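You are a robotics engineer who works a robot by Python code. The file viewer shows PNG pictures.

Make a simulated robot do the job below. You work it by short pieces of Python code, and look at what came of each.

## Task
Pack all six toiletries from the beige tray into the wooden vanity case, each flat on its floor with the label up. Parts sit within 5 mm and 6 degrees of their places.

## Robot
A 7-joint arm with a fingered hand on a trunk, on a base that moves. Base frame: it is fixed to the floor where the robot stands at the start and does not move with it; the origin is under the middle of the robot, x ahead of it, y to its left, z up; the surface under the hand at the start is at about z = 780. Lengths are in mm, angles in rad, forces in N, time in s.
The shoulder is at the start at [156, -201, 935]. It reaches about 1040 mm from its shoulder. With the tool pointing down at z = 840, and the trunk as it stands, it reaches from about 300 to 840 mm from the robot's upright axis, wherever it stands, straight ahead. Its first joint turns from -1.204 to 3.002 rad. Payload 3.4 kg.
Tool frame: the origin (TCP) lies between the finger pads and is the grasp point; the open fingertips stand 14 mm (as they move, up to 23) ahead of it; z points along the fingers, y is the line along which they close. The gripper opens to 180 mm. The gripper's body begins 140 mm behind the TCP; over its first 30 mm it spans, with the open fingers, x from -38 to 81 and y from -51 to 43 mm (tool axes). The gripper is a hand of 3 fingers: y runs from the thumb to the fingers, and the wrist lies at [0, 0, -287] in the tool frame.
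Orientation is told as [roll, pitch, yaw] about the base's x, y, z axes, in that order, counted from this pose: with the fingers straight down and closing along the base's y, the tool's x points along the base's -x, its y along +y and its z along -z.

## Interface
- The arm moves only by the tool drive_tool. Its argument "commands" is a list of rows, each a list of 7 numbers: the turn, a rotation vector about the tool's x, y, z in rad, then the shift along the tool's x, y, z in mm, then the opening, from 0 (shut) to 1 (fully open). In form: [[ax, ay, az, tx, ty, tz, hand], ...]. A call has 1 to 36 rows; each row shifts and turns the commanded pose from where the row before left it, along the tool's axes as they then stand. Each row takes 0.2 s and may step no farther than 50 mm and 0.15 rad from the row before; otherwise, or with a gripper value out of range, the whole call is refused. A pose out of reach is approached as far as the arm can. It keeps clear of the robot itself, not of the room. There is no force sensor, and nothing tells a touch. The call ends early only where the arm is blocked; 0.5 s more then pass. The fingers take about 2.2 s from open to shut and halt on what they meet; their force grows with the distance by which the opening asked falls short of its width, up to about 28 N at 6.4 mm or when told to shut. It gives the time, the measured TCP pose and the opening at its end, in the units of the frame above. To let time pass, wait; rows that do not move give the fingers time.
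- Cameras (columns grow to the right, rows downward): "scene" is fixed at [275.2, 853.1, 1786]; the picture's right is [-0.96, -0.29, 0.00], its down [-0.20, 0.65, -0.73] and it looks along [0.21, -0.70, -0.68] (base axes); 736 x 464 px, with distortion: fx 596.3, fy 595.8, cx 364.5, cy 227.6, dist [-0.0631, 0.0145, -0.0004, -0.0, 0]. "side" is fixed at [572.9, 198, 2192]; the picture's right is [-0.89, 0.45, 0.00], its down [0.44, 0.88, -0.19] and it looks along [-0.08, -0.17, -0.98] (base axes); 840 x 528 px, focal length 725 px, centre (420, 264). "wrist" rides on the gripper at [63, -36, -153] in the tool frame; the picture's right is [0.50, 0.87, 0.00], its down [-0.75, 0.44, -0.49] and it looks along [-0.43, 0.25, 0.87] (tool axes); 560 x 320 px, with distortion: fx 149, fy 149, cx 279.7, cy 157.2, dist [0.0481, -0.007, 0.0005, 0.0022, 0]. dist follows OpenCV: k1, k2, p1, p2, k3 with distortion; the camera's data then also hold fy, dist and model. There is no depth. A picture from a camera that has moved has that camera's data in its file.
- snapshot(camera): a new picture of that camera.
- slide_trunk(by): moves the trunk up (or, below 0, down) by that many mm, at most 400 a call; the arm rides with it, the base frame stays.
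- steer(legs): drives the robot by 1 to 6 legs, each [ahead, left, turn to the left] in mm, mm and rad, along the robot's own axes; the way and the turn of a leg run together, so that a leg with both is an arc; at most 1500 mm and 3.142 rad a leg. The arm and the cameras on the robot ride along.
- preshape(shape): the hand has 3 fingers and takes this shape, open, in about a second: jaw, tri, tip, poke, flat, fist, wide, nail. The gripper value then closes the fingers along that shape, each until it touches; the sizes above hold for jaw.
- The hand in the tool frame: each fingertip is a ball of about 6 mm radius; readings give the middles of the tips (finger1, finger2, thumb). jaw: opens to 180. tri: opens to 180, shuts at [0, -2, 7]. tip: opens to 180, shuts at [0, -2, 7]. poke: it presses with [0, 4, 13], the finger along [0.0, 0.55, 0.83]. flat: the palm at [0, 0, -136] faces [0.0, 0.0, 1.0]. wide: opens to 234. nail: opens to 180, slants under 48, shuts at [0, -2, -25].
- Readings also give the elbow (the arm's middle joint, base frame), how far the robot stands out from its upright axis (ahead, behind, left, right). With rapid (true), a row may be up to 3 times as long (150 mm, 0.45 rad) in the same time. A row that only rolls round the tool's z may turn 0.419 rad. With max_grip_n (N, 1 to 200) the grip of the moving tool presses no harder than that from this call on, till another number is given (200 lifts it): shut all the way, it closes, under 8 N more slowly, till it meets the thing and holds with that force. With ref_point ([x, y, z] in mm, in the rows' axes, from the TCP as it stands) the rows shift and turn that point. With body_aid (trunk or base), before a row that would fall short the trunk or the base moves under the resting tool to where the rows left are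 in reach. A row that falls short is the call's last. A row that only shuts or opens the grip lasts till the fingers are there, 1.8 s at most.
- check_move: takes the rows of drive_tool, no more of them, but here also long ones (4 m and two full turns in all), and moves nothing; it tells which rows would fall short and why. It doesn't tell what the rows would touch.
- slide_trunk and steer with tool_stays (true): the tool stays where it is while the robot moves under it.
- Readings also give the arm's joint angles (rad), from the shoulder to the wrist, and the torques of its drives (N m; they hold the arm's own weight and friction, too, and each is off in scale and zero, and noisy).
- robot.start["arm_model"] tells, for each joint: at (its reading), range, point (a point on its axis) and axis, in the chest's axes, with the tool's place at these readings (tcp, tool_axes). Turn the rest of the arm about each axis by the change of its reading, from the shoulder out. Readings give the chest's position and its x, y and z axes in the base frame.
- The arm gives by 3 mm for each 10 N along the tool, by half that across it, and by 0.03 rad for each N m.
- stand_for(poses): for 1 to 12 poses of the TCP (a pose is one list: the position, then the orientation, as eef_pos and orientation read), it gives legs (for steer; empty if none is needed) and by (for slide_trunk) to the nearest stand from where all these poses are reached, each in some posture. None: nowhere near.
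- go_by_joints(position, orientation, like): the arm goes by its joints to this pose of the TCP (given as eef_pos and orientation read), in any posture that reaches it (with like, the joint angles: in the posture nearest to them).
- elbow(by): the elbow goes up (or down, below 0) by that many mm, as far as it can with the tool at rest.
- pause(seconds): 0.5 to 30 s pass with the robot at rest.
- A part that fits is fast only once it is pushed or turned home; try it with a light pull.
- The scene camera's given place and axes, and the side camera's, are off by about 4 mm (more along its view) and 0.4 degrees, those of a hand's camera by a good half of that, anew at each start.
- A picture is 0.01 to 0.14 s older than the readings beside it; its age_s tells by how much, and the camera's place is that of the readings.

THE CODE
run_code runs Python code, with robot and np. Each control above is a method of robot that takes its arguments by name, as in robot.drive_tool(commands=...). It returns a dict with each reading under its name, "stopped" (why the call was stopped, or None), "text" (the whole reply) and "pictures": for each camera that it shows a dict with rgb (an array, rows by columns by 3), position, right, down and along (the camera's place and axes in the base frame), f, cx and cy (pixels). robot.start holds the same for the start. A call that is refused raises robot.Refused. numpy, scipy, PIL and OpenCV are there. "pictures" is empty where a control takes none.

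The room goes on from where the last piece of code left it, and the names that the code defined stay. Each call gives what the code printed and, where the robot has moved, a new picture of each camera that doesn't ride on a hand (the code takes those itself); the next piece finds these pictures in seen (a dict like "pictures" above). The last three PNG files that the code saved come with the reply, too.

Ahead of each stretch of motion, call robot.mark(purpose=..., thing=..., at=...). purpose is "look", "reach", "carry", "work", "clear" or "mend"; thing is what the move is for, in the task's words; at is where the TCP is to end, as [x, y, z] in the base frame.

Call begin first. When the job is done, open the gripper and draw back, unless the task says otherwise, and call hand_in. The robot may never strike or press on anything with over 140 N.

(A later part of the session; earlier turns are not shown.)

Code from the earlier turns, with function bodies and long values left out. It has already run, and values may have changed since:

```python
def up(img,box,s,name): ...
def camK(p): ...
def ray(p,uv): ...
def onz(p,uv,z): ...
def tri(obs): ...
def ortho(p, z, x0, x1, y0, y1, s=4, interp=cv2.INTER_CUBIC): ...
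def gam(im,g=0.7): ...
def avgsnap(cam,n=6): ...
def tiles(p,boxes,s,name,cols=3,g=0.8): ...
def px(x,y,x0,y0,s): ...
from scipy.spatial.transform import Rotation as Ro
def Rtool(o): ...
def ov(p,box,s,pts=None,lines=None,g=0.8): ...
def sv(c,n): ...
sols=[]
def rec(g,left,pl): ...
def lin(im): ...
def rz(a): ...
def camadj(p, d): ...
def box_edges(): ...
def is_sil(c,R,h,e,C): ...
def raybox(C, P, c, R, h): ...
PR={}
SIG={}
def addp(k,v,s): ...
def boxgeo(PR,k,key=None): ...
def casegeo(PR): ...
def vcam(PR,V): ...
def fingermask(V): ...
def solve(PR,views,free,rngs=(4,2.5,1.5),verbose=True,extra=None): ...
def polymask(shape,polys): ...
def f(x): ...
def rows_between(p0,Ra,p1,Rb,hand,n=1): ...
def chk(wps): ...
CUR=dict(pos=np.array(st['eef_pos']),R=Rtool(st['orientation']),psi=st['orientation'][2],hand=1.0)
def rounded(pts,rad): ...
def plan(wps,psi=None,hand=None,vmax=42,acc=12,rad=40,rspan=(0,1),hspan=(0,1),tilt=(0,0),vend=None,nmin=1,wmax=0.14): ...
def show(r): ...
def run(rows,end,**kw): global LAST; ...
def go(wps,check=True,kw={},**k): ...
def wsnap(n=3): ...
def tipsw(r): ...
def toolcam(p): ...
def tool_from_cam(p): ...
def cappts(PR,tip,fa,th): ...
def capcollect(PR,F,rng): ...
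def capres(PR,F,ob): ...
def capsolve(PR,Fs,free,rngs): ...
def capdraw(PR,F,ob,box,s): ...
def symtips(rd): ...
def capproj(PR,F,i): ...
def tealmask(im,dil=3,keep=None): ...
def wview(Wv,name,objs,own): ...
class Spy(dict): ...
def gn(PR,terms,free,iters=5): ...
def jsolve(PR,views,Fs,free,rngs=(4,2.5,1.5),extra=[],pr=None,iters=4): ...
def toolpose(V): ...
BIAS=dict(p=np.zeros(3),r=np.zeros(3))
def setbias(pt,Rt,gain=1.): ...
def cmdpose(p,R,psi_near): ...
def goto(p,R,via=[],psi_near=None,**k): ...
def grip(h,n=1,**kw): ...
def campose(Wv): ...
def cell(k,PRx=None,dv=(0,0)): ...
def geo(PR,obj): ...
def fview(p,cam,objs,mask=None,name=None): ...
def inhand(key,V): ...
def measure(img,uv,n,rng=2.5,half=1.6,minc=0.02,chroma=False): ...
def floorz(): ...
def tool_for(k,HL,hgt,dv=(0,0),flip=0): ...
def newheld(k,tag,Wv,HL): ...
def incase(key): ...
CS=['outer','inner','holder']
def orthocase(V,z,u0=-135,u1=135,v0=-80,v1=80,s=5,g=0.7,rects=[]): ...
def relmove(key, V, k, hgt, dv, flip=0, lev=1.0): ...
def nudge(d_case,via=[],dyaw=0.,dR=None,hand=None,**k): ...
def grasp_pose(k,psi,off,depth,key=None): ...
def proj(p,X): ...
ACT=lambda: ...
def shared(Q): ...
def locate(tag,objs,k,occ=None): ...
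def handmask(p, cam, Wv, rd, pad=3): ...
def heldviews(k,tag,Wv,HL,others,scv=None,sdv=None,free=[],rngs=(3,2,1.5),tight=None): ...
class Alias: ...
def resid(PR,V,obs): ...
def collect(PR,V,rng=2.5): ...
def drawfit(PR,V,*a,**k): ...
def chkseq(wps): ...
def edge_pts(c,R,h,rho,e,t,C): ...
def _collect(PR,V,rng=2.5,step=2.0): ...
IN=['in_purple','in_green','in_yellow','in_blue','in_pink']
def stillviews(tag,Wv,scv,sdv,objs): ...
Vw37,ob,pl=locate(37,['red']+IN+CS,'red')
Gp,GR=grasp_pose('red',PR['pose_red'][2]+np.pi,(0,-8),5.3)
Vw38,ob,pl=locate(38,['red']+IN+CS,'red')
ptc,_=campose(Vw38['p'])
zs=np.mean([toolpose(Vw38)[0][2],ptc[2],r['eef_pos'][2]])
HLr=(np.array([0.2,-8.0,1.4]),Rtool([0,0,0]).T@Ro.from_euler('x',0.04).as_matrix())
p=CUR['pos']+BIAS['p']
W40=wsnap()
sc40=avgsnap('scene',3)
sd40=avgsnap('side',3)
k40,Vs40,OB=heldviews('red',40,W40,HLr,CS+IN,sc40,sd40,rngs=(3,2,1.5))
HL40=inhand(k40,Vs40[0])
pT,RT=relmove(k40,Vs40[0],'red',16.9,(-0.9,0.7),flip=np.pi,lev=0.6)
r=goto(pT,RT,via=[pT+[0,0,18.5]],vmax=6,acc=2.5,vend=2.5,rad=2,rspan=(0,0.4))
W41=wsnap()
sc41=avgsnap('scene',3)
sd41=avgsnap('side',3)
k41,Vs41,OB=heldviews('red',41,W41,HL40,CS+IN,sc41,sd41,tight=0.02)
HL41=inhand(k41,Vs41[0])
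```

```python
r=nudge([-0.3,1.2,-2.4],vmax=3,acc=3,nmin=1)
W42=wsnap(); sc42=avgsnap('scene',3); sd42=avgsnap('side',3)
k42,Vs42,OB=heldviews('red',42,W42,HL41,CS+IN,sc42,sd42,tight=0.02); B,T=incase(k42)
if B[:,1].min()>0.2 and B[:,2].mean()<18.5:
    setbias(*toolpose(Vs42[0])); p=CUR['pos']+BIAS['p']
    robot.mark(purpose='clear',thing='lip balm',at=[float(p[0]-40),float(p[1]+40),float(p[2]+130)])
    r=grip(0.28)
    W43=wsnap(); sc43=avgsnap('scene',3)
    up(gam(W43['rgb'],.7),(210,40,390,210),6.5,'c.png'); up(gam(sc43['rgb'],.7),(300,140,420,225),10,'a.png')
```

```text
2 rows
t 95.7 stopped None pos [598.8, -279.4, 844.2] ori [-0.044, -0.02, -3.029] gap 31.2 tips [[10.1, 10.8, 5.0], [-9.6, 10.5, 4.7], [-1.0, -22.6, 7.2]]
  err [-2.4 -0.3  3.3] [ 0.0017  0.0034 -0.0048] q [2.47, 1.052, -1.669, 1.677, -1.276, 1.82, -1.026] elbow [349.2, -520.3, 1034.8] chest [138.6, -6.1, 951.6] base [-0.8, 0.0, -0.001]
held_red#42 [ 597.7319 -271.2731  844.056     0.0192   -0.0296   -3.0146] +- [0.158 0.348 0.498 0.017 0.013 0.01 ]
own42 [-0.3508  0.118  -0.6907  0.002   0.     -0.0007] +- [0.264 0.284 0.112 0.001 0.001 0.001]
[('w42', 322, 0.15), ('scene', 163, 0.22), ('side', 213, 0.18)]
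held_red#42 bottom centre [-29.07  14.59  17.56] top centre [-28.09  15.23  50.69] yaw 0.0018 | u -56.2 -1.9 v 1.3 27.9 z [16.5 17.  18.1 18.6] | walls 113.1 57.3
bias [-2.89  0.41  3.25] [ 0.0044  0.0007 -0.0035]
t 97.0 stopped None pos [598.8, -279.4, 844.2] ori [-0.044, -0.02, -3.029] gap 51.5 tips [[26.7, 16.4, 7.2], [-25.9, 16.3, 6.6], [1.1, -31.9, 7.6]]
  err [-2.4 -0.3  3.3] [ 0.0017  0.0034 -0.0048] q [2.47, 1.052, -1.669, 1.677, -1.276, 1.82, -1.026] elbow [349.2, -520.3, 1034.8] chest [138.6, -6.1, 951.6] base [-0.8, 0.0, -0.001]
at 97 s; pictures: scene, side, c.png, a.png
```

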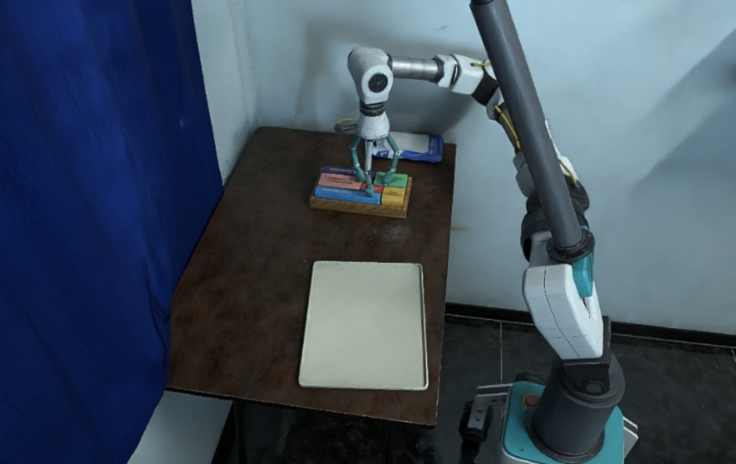

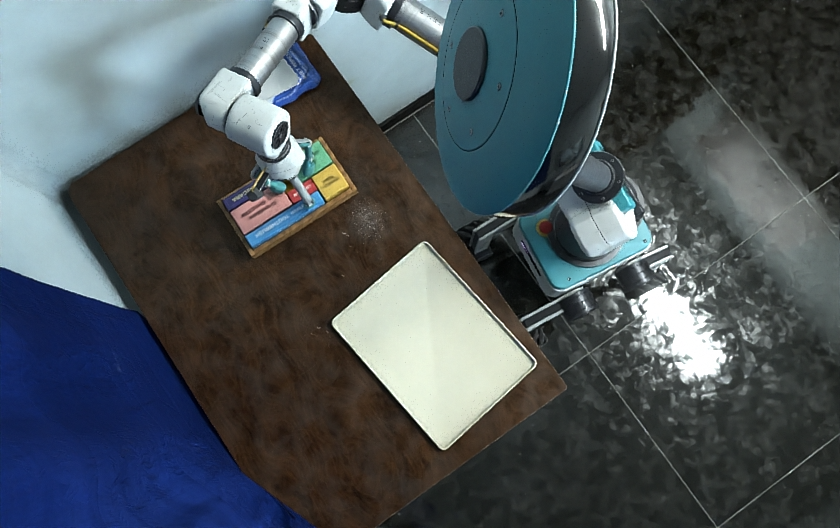

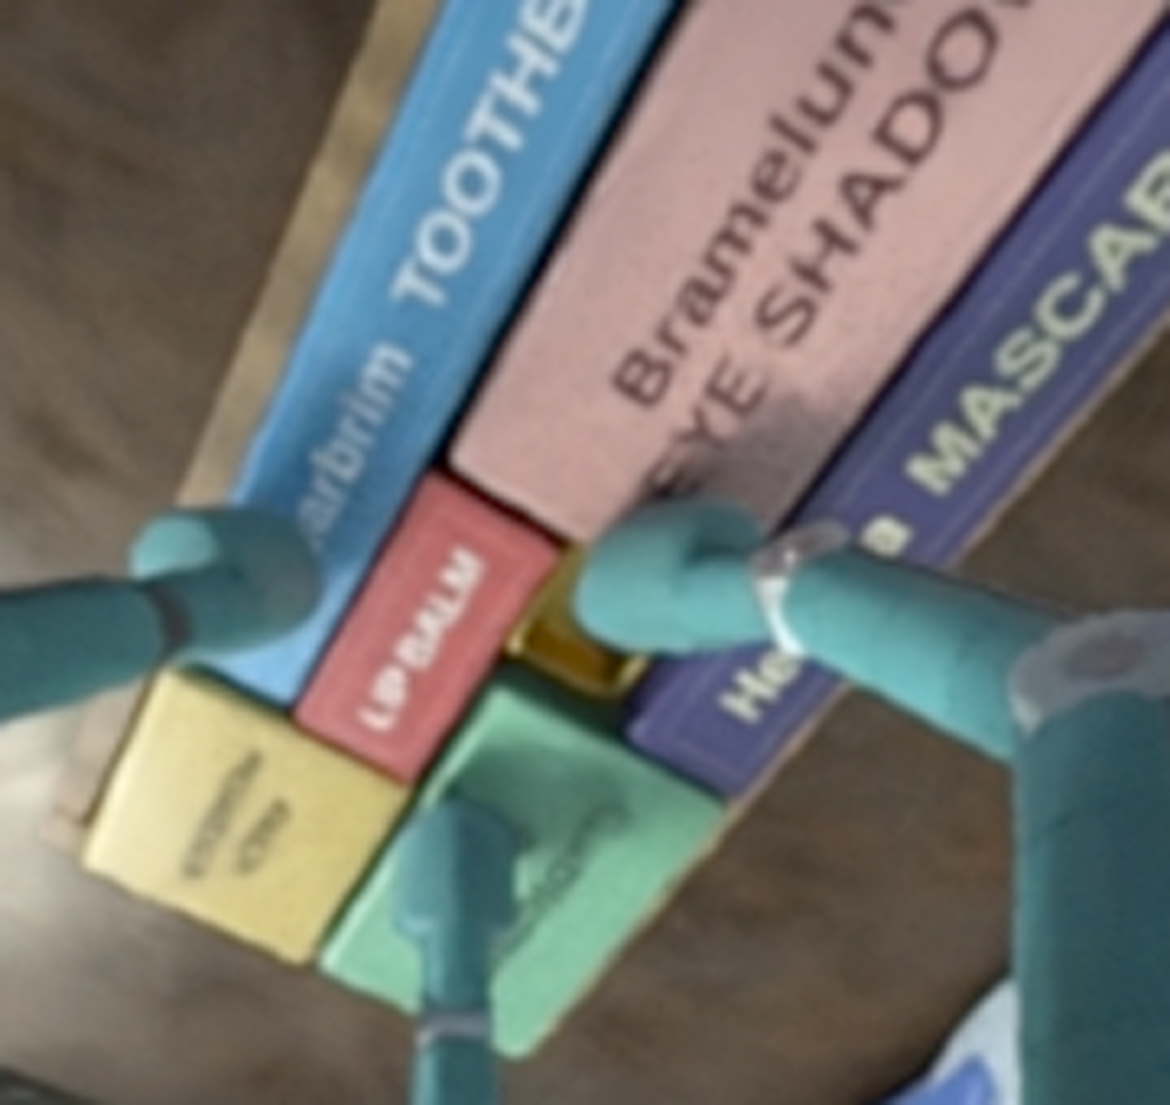

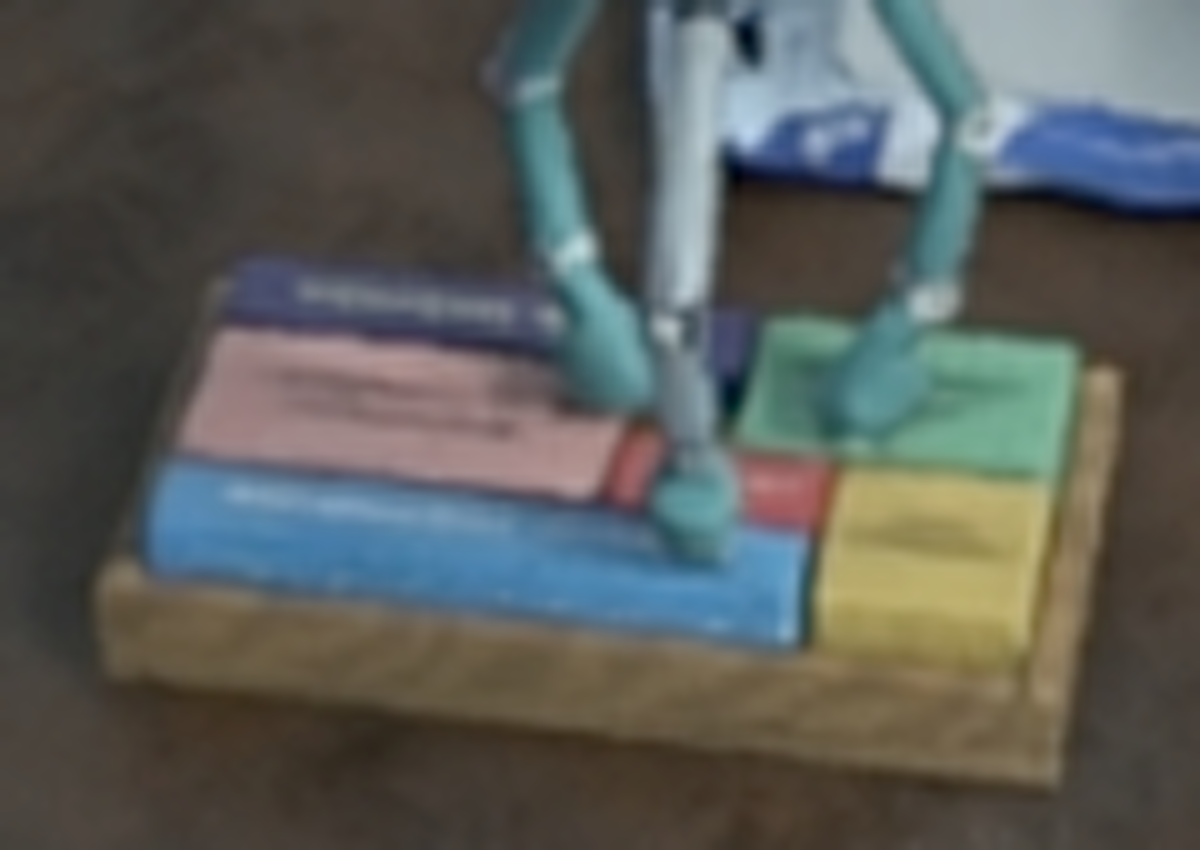

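```python
robot.mark(purpose='clear',thing='vanity case',at=[500.,-215.,975.])
p=CUR['pos']+BIAS['p']
r=goto([500,-215,975],Rtool([0,0,CUR['psi']]),via=[p+[0,0,70]],rad=45,hand=1.0,hspan=(0.15,0.95),vmax=34,acc=8,vend=8)
W44=wsnap(); sc44=avgsnap('scene',4); sd44=avgsnap('side',4)
c=cell('red'); addp('in_red',[c[0]-0.8,c[1]+1,PR['pose_case'][2]-np.pi],[5,5,.1]); IN6=IN+['in_red']
for k in IN: SIG[k]=np.array([1.5,1.5,.02])
Vs43=[wview(W43,'w43',IN6+CS,'own43')]; Vs43[0]['skip']=['holder']
Vs44=stillviews(44,W44,sc44,sd44,IN6+CS)
OB,_=jsolve(PR,Vs43+Vs44,[],IN6+['own43','own44','pose_case'],rngs=(2,1.5),pr=['pose_case','own44'])
u=PR['unit'][0]
for k in IN6:
    i,j,a,b=sols[0][k[3:]]; c,R,h,_=geo(PR,k); d=(c-[*PR['pose_case'][:2],0])@rz(PR['pose_case'][2])
    print(k,'off its place mm',(d[:2]-[(i+a/2-4)*u,(j+b/2-2)*u]).round(1),'deg',round(np.degrees((PR[k][2]-PR['pose_case'][2]+np.pi/2)%np.pi-np.pi/2),1))
# free height and tilt of the two that slid down
for k in('red','pink'):
    v=PR['in_'+k]; key=f'held_{k}#end'; addp(key,[v[0],v[1],floorz()+PR['size_'+k][2],0,0,v[2]],[3,3,6,.1,.1,.05])
    Vx=[dict(V,objs=[key if o=='in_'+k else o for o in V['objs']]) for V in Vs43+Vs44]
    jsolve(PR,Vx,[],[key],rngs=(2,1.5),pr=[]); incase(key)
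up(gam(sd44['rgb'],.8),(210,125,380,265),7,'b.png'); up(gam(sc44['rgb'],.7),(300,145,420,230),10,'a.png'); up(gam(W44['rgb'],.8),(0,0,560,320),2.5,'c.png')
```

```text
10 rows
t 99.6 stopped None pos [501.6, -214.4, 974.0] ori [0.001, -0.001, -3.024] gap 167.7 tips [[79.2, 46.8, 7.1], [-78.6, 45.4, 6.9], [0.2, -91.0, 7.4]]
  err [-1.3  1.   2.2] [ 0.0033  0.0016 -0.0033] q [2.724, 0.932, -1.552, 1.777, -1.025, 2.018, -0.714] elbow [353.5, -491.8, 1098.4] chest [141.4, -4.4, 944.7] base [-0.8, 0.0, -0.001]
pose_case [ 627.4593 -282.8064    0.1244] +- [0.099 0.138 0.001]
own44 [ 0.7733 -0.04    0.6791 -0.0006 -0.0003 -0.0003] +- [0.46  0.464 0.418 0.001 0.001 0.001]
[('w43', 378, 0.18), ('w44', 330, 0.18), ('scene', 181, 0.25), ('side', 237, 0.19)]
in_purple off its place mm [ 0.7 -1.3] deg 0.2
in_green off its place mm [-1.1 -2.1] deg 0.2
in_yellow off its place mm [-1.8  1.1] deg -0.0
in_blue off its place mm [0.6 1.8] deg -0.3
in_pink off its place mm [-0.  0.] deg 0.1
in_red off its place mm [-1.   1.5] deg -1.3
[('w43', 355, 0.17), ('w44', 318, 0.2), ('scene', 180, 0.23), ('side', 230, 0.18)]
held_red#end bottom centre [-29.07  15.84   2.57] top centre [-26.41  16.18  35.62] yaw -0.0243 | u -56.4 -1.7 v 2.0 29.7 z [0.2 0.6 4.6 4.9] | walls 113.1 57.3
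[('w43', 379, 0.18), ('w44', 318, 0.2), ('scene', 182, 0.25), ('side', 236, 0.18)]
held_pink#end bottom centre [55.75 -0.2  -0.23] top centre [55.57 -0.04 32.81] yaw 0.0029 | u 0.7 110.8 v -27.5 27.0 z [-0.1  0.2 -0.7 -0.4] | walls 113.1 57.3
at 100 s; pictures: scene, side, b.png, a.png, c.png
```

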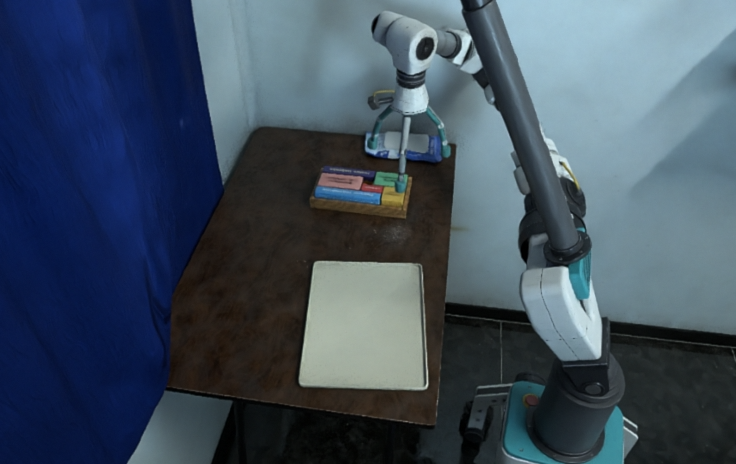

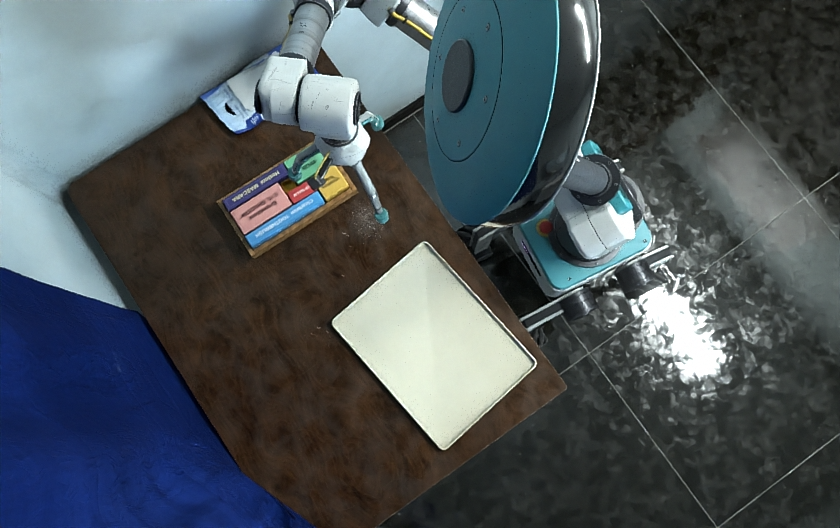

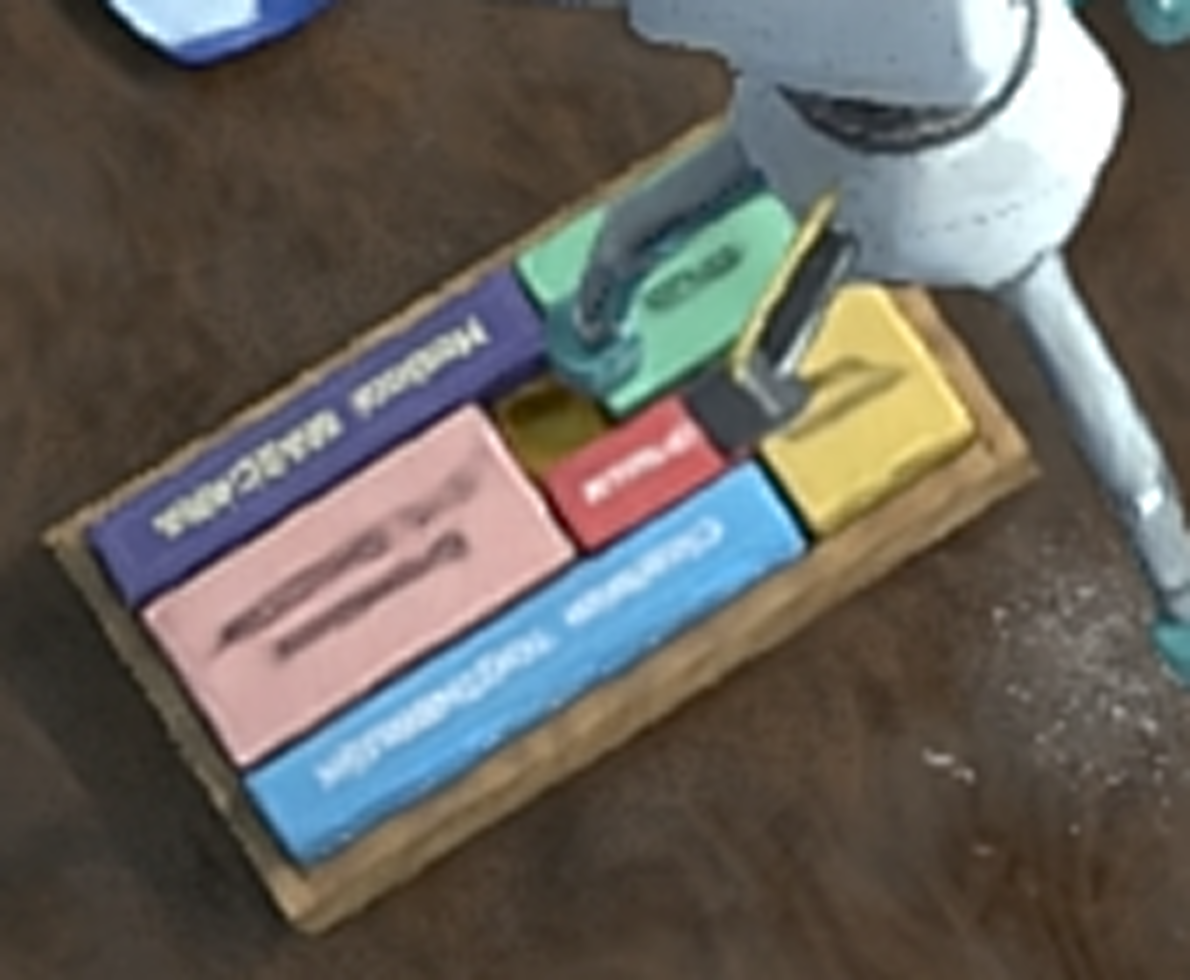

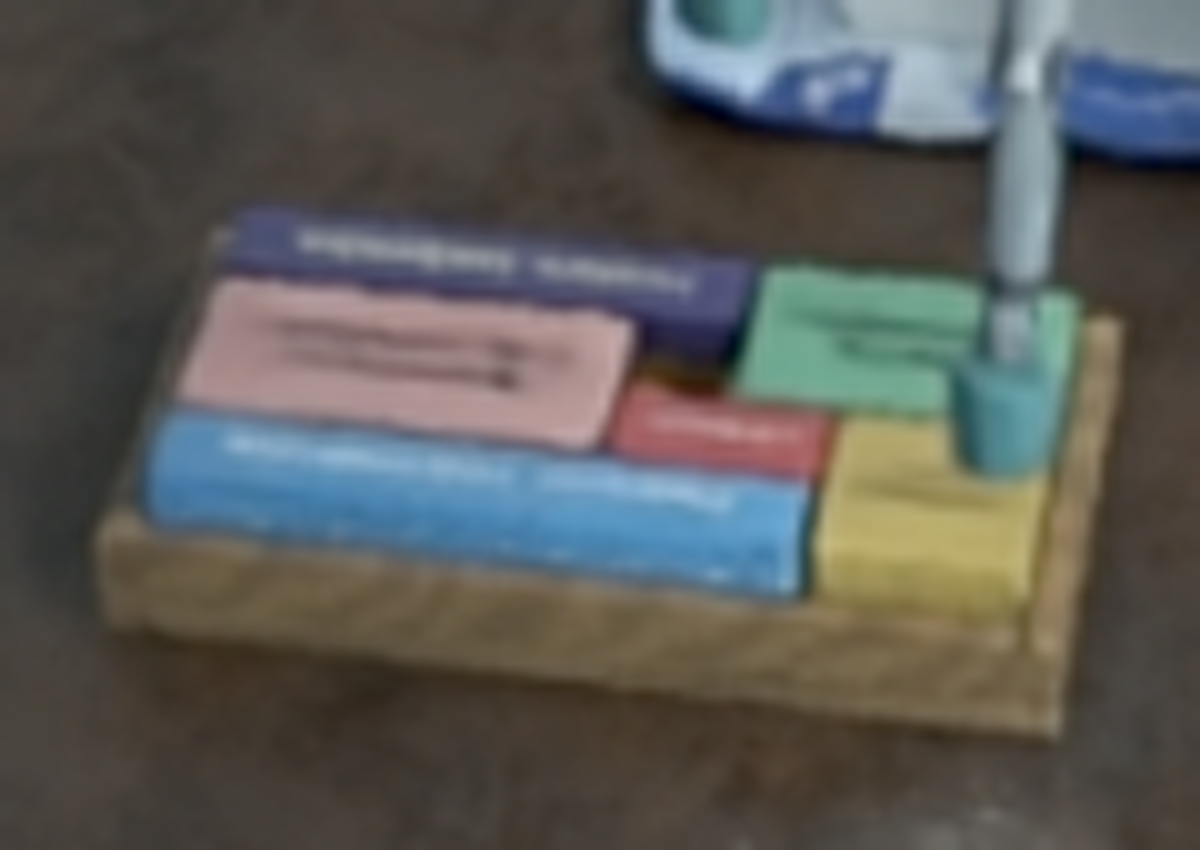

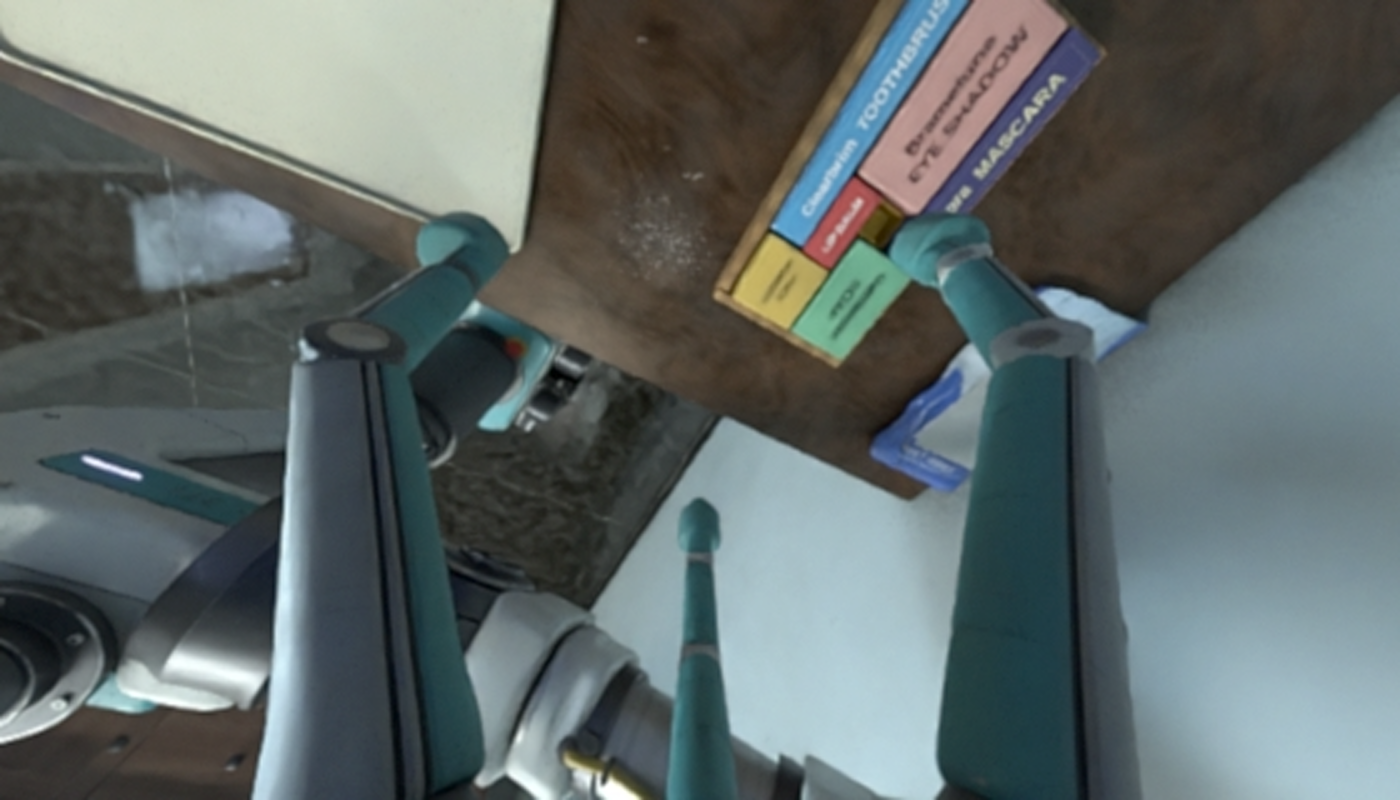

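```python
ztop=floorz()+33.1
c,R,h,_=geo(PR,'in_red'); d=(c-[*PR['pose_case'][:2],0])@rz(PR['pose_case'][2]); rect=[(d[0]-27.1,d[0]+27.1,d[1]-13.2,d[1]+13.2)]
ims=[orthocase(V,ztop,-80,25,-20,55,6,g=0.8,rects=rect) for V in Vs43+Vs44]
sv(np.vstack([np.hstack(ims[:2]),np.hstack(ims[2:])]),'a.png')
# label position per view: whiteness centroid of the left and right halves
for V in Vs43+Vs44:
    im=orthocase(V,ztop,d[0]-22,d[0]+22,d[1]-8,d[1]+8,6,g=1).astype(float); w=im[...,1]-np.percentile(im[...,1],45); w=np.maximum(w-0.25*w.max(),0)
    U,Vv=np.meshgrid(np.arange(w.shape[1])/6-22,8-np.arange(w.shape[0])/6); out=[]
    for m in(U<0,U>=0): out.append(((w*m*U).sum()/(w*m).sum(),(w*m*Vv).sum()/(w*m).sum()))
    print(V['name'],np.round(out,1).tolist())
```

```text
w43 [[-9.9, 0.2], [9.0, -0.4]]
w44 [[-8.7, -0.7], [10.2, -1.2]]
scene [[-6.9, -1.8], [7.3, -2.5]]
side [[-8.4, -0.7], [9.6, -1.6]]
at 100 s; pictures: a.png
```

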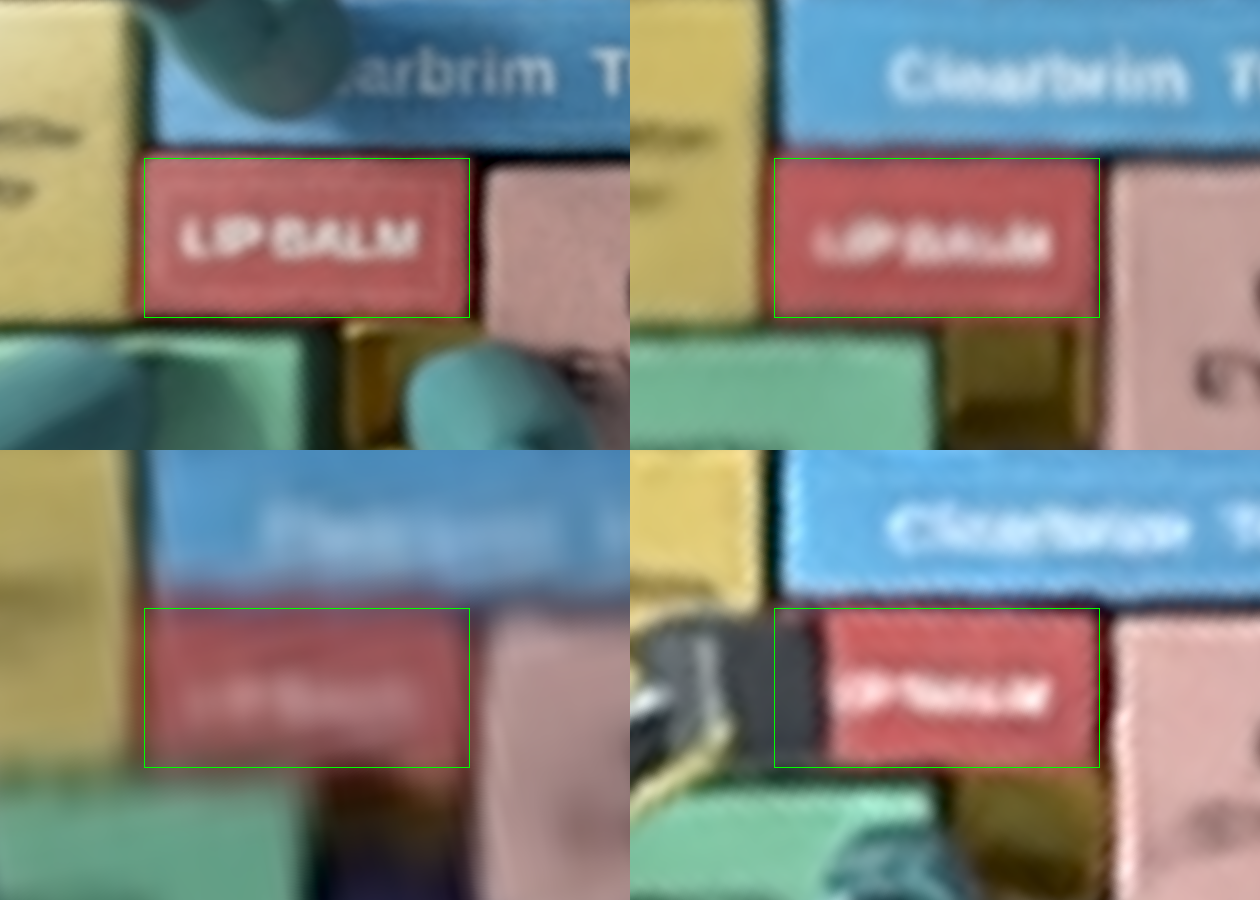

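Request:
hand_in()

```text
Handed in.
```

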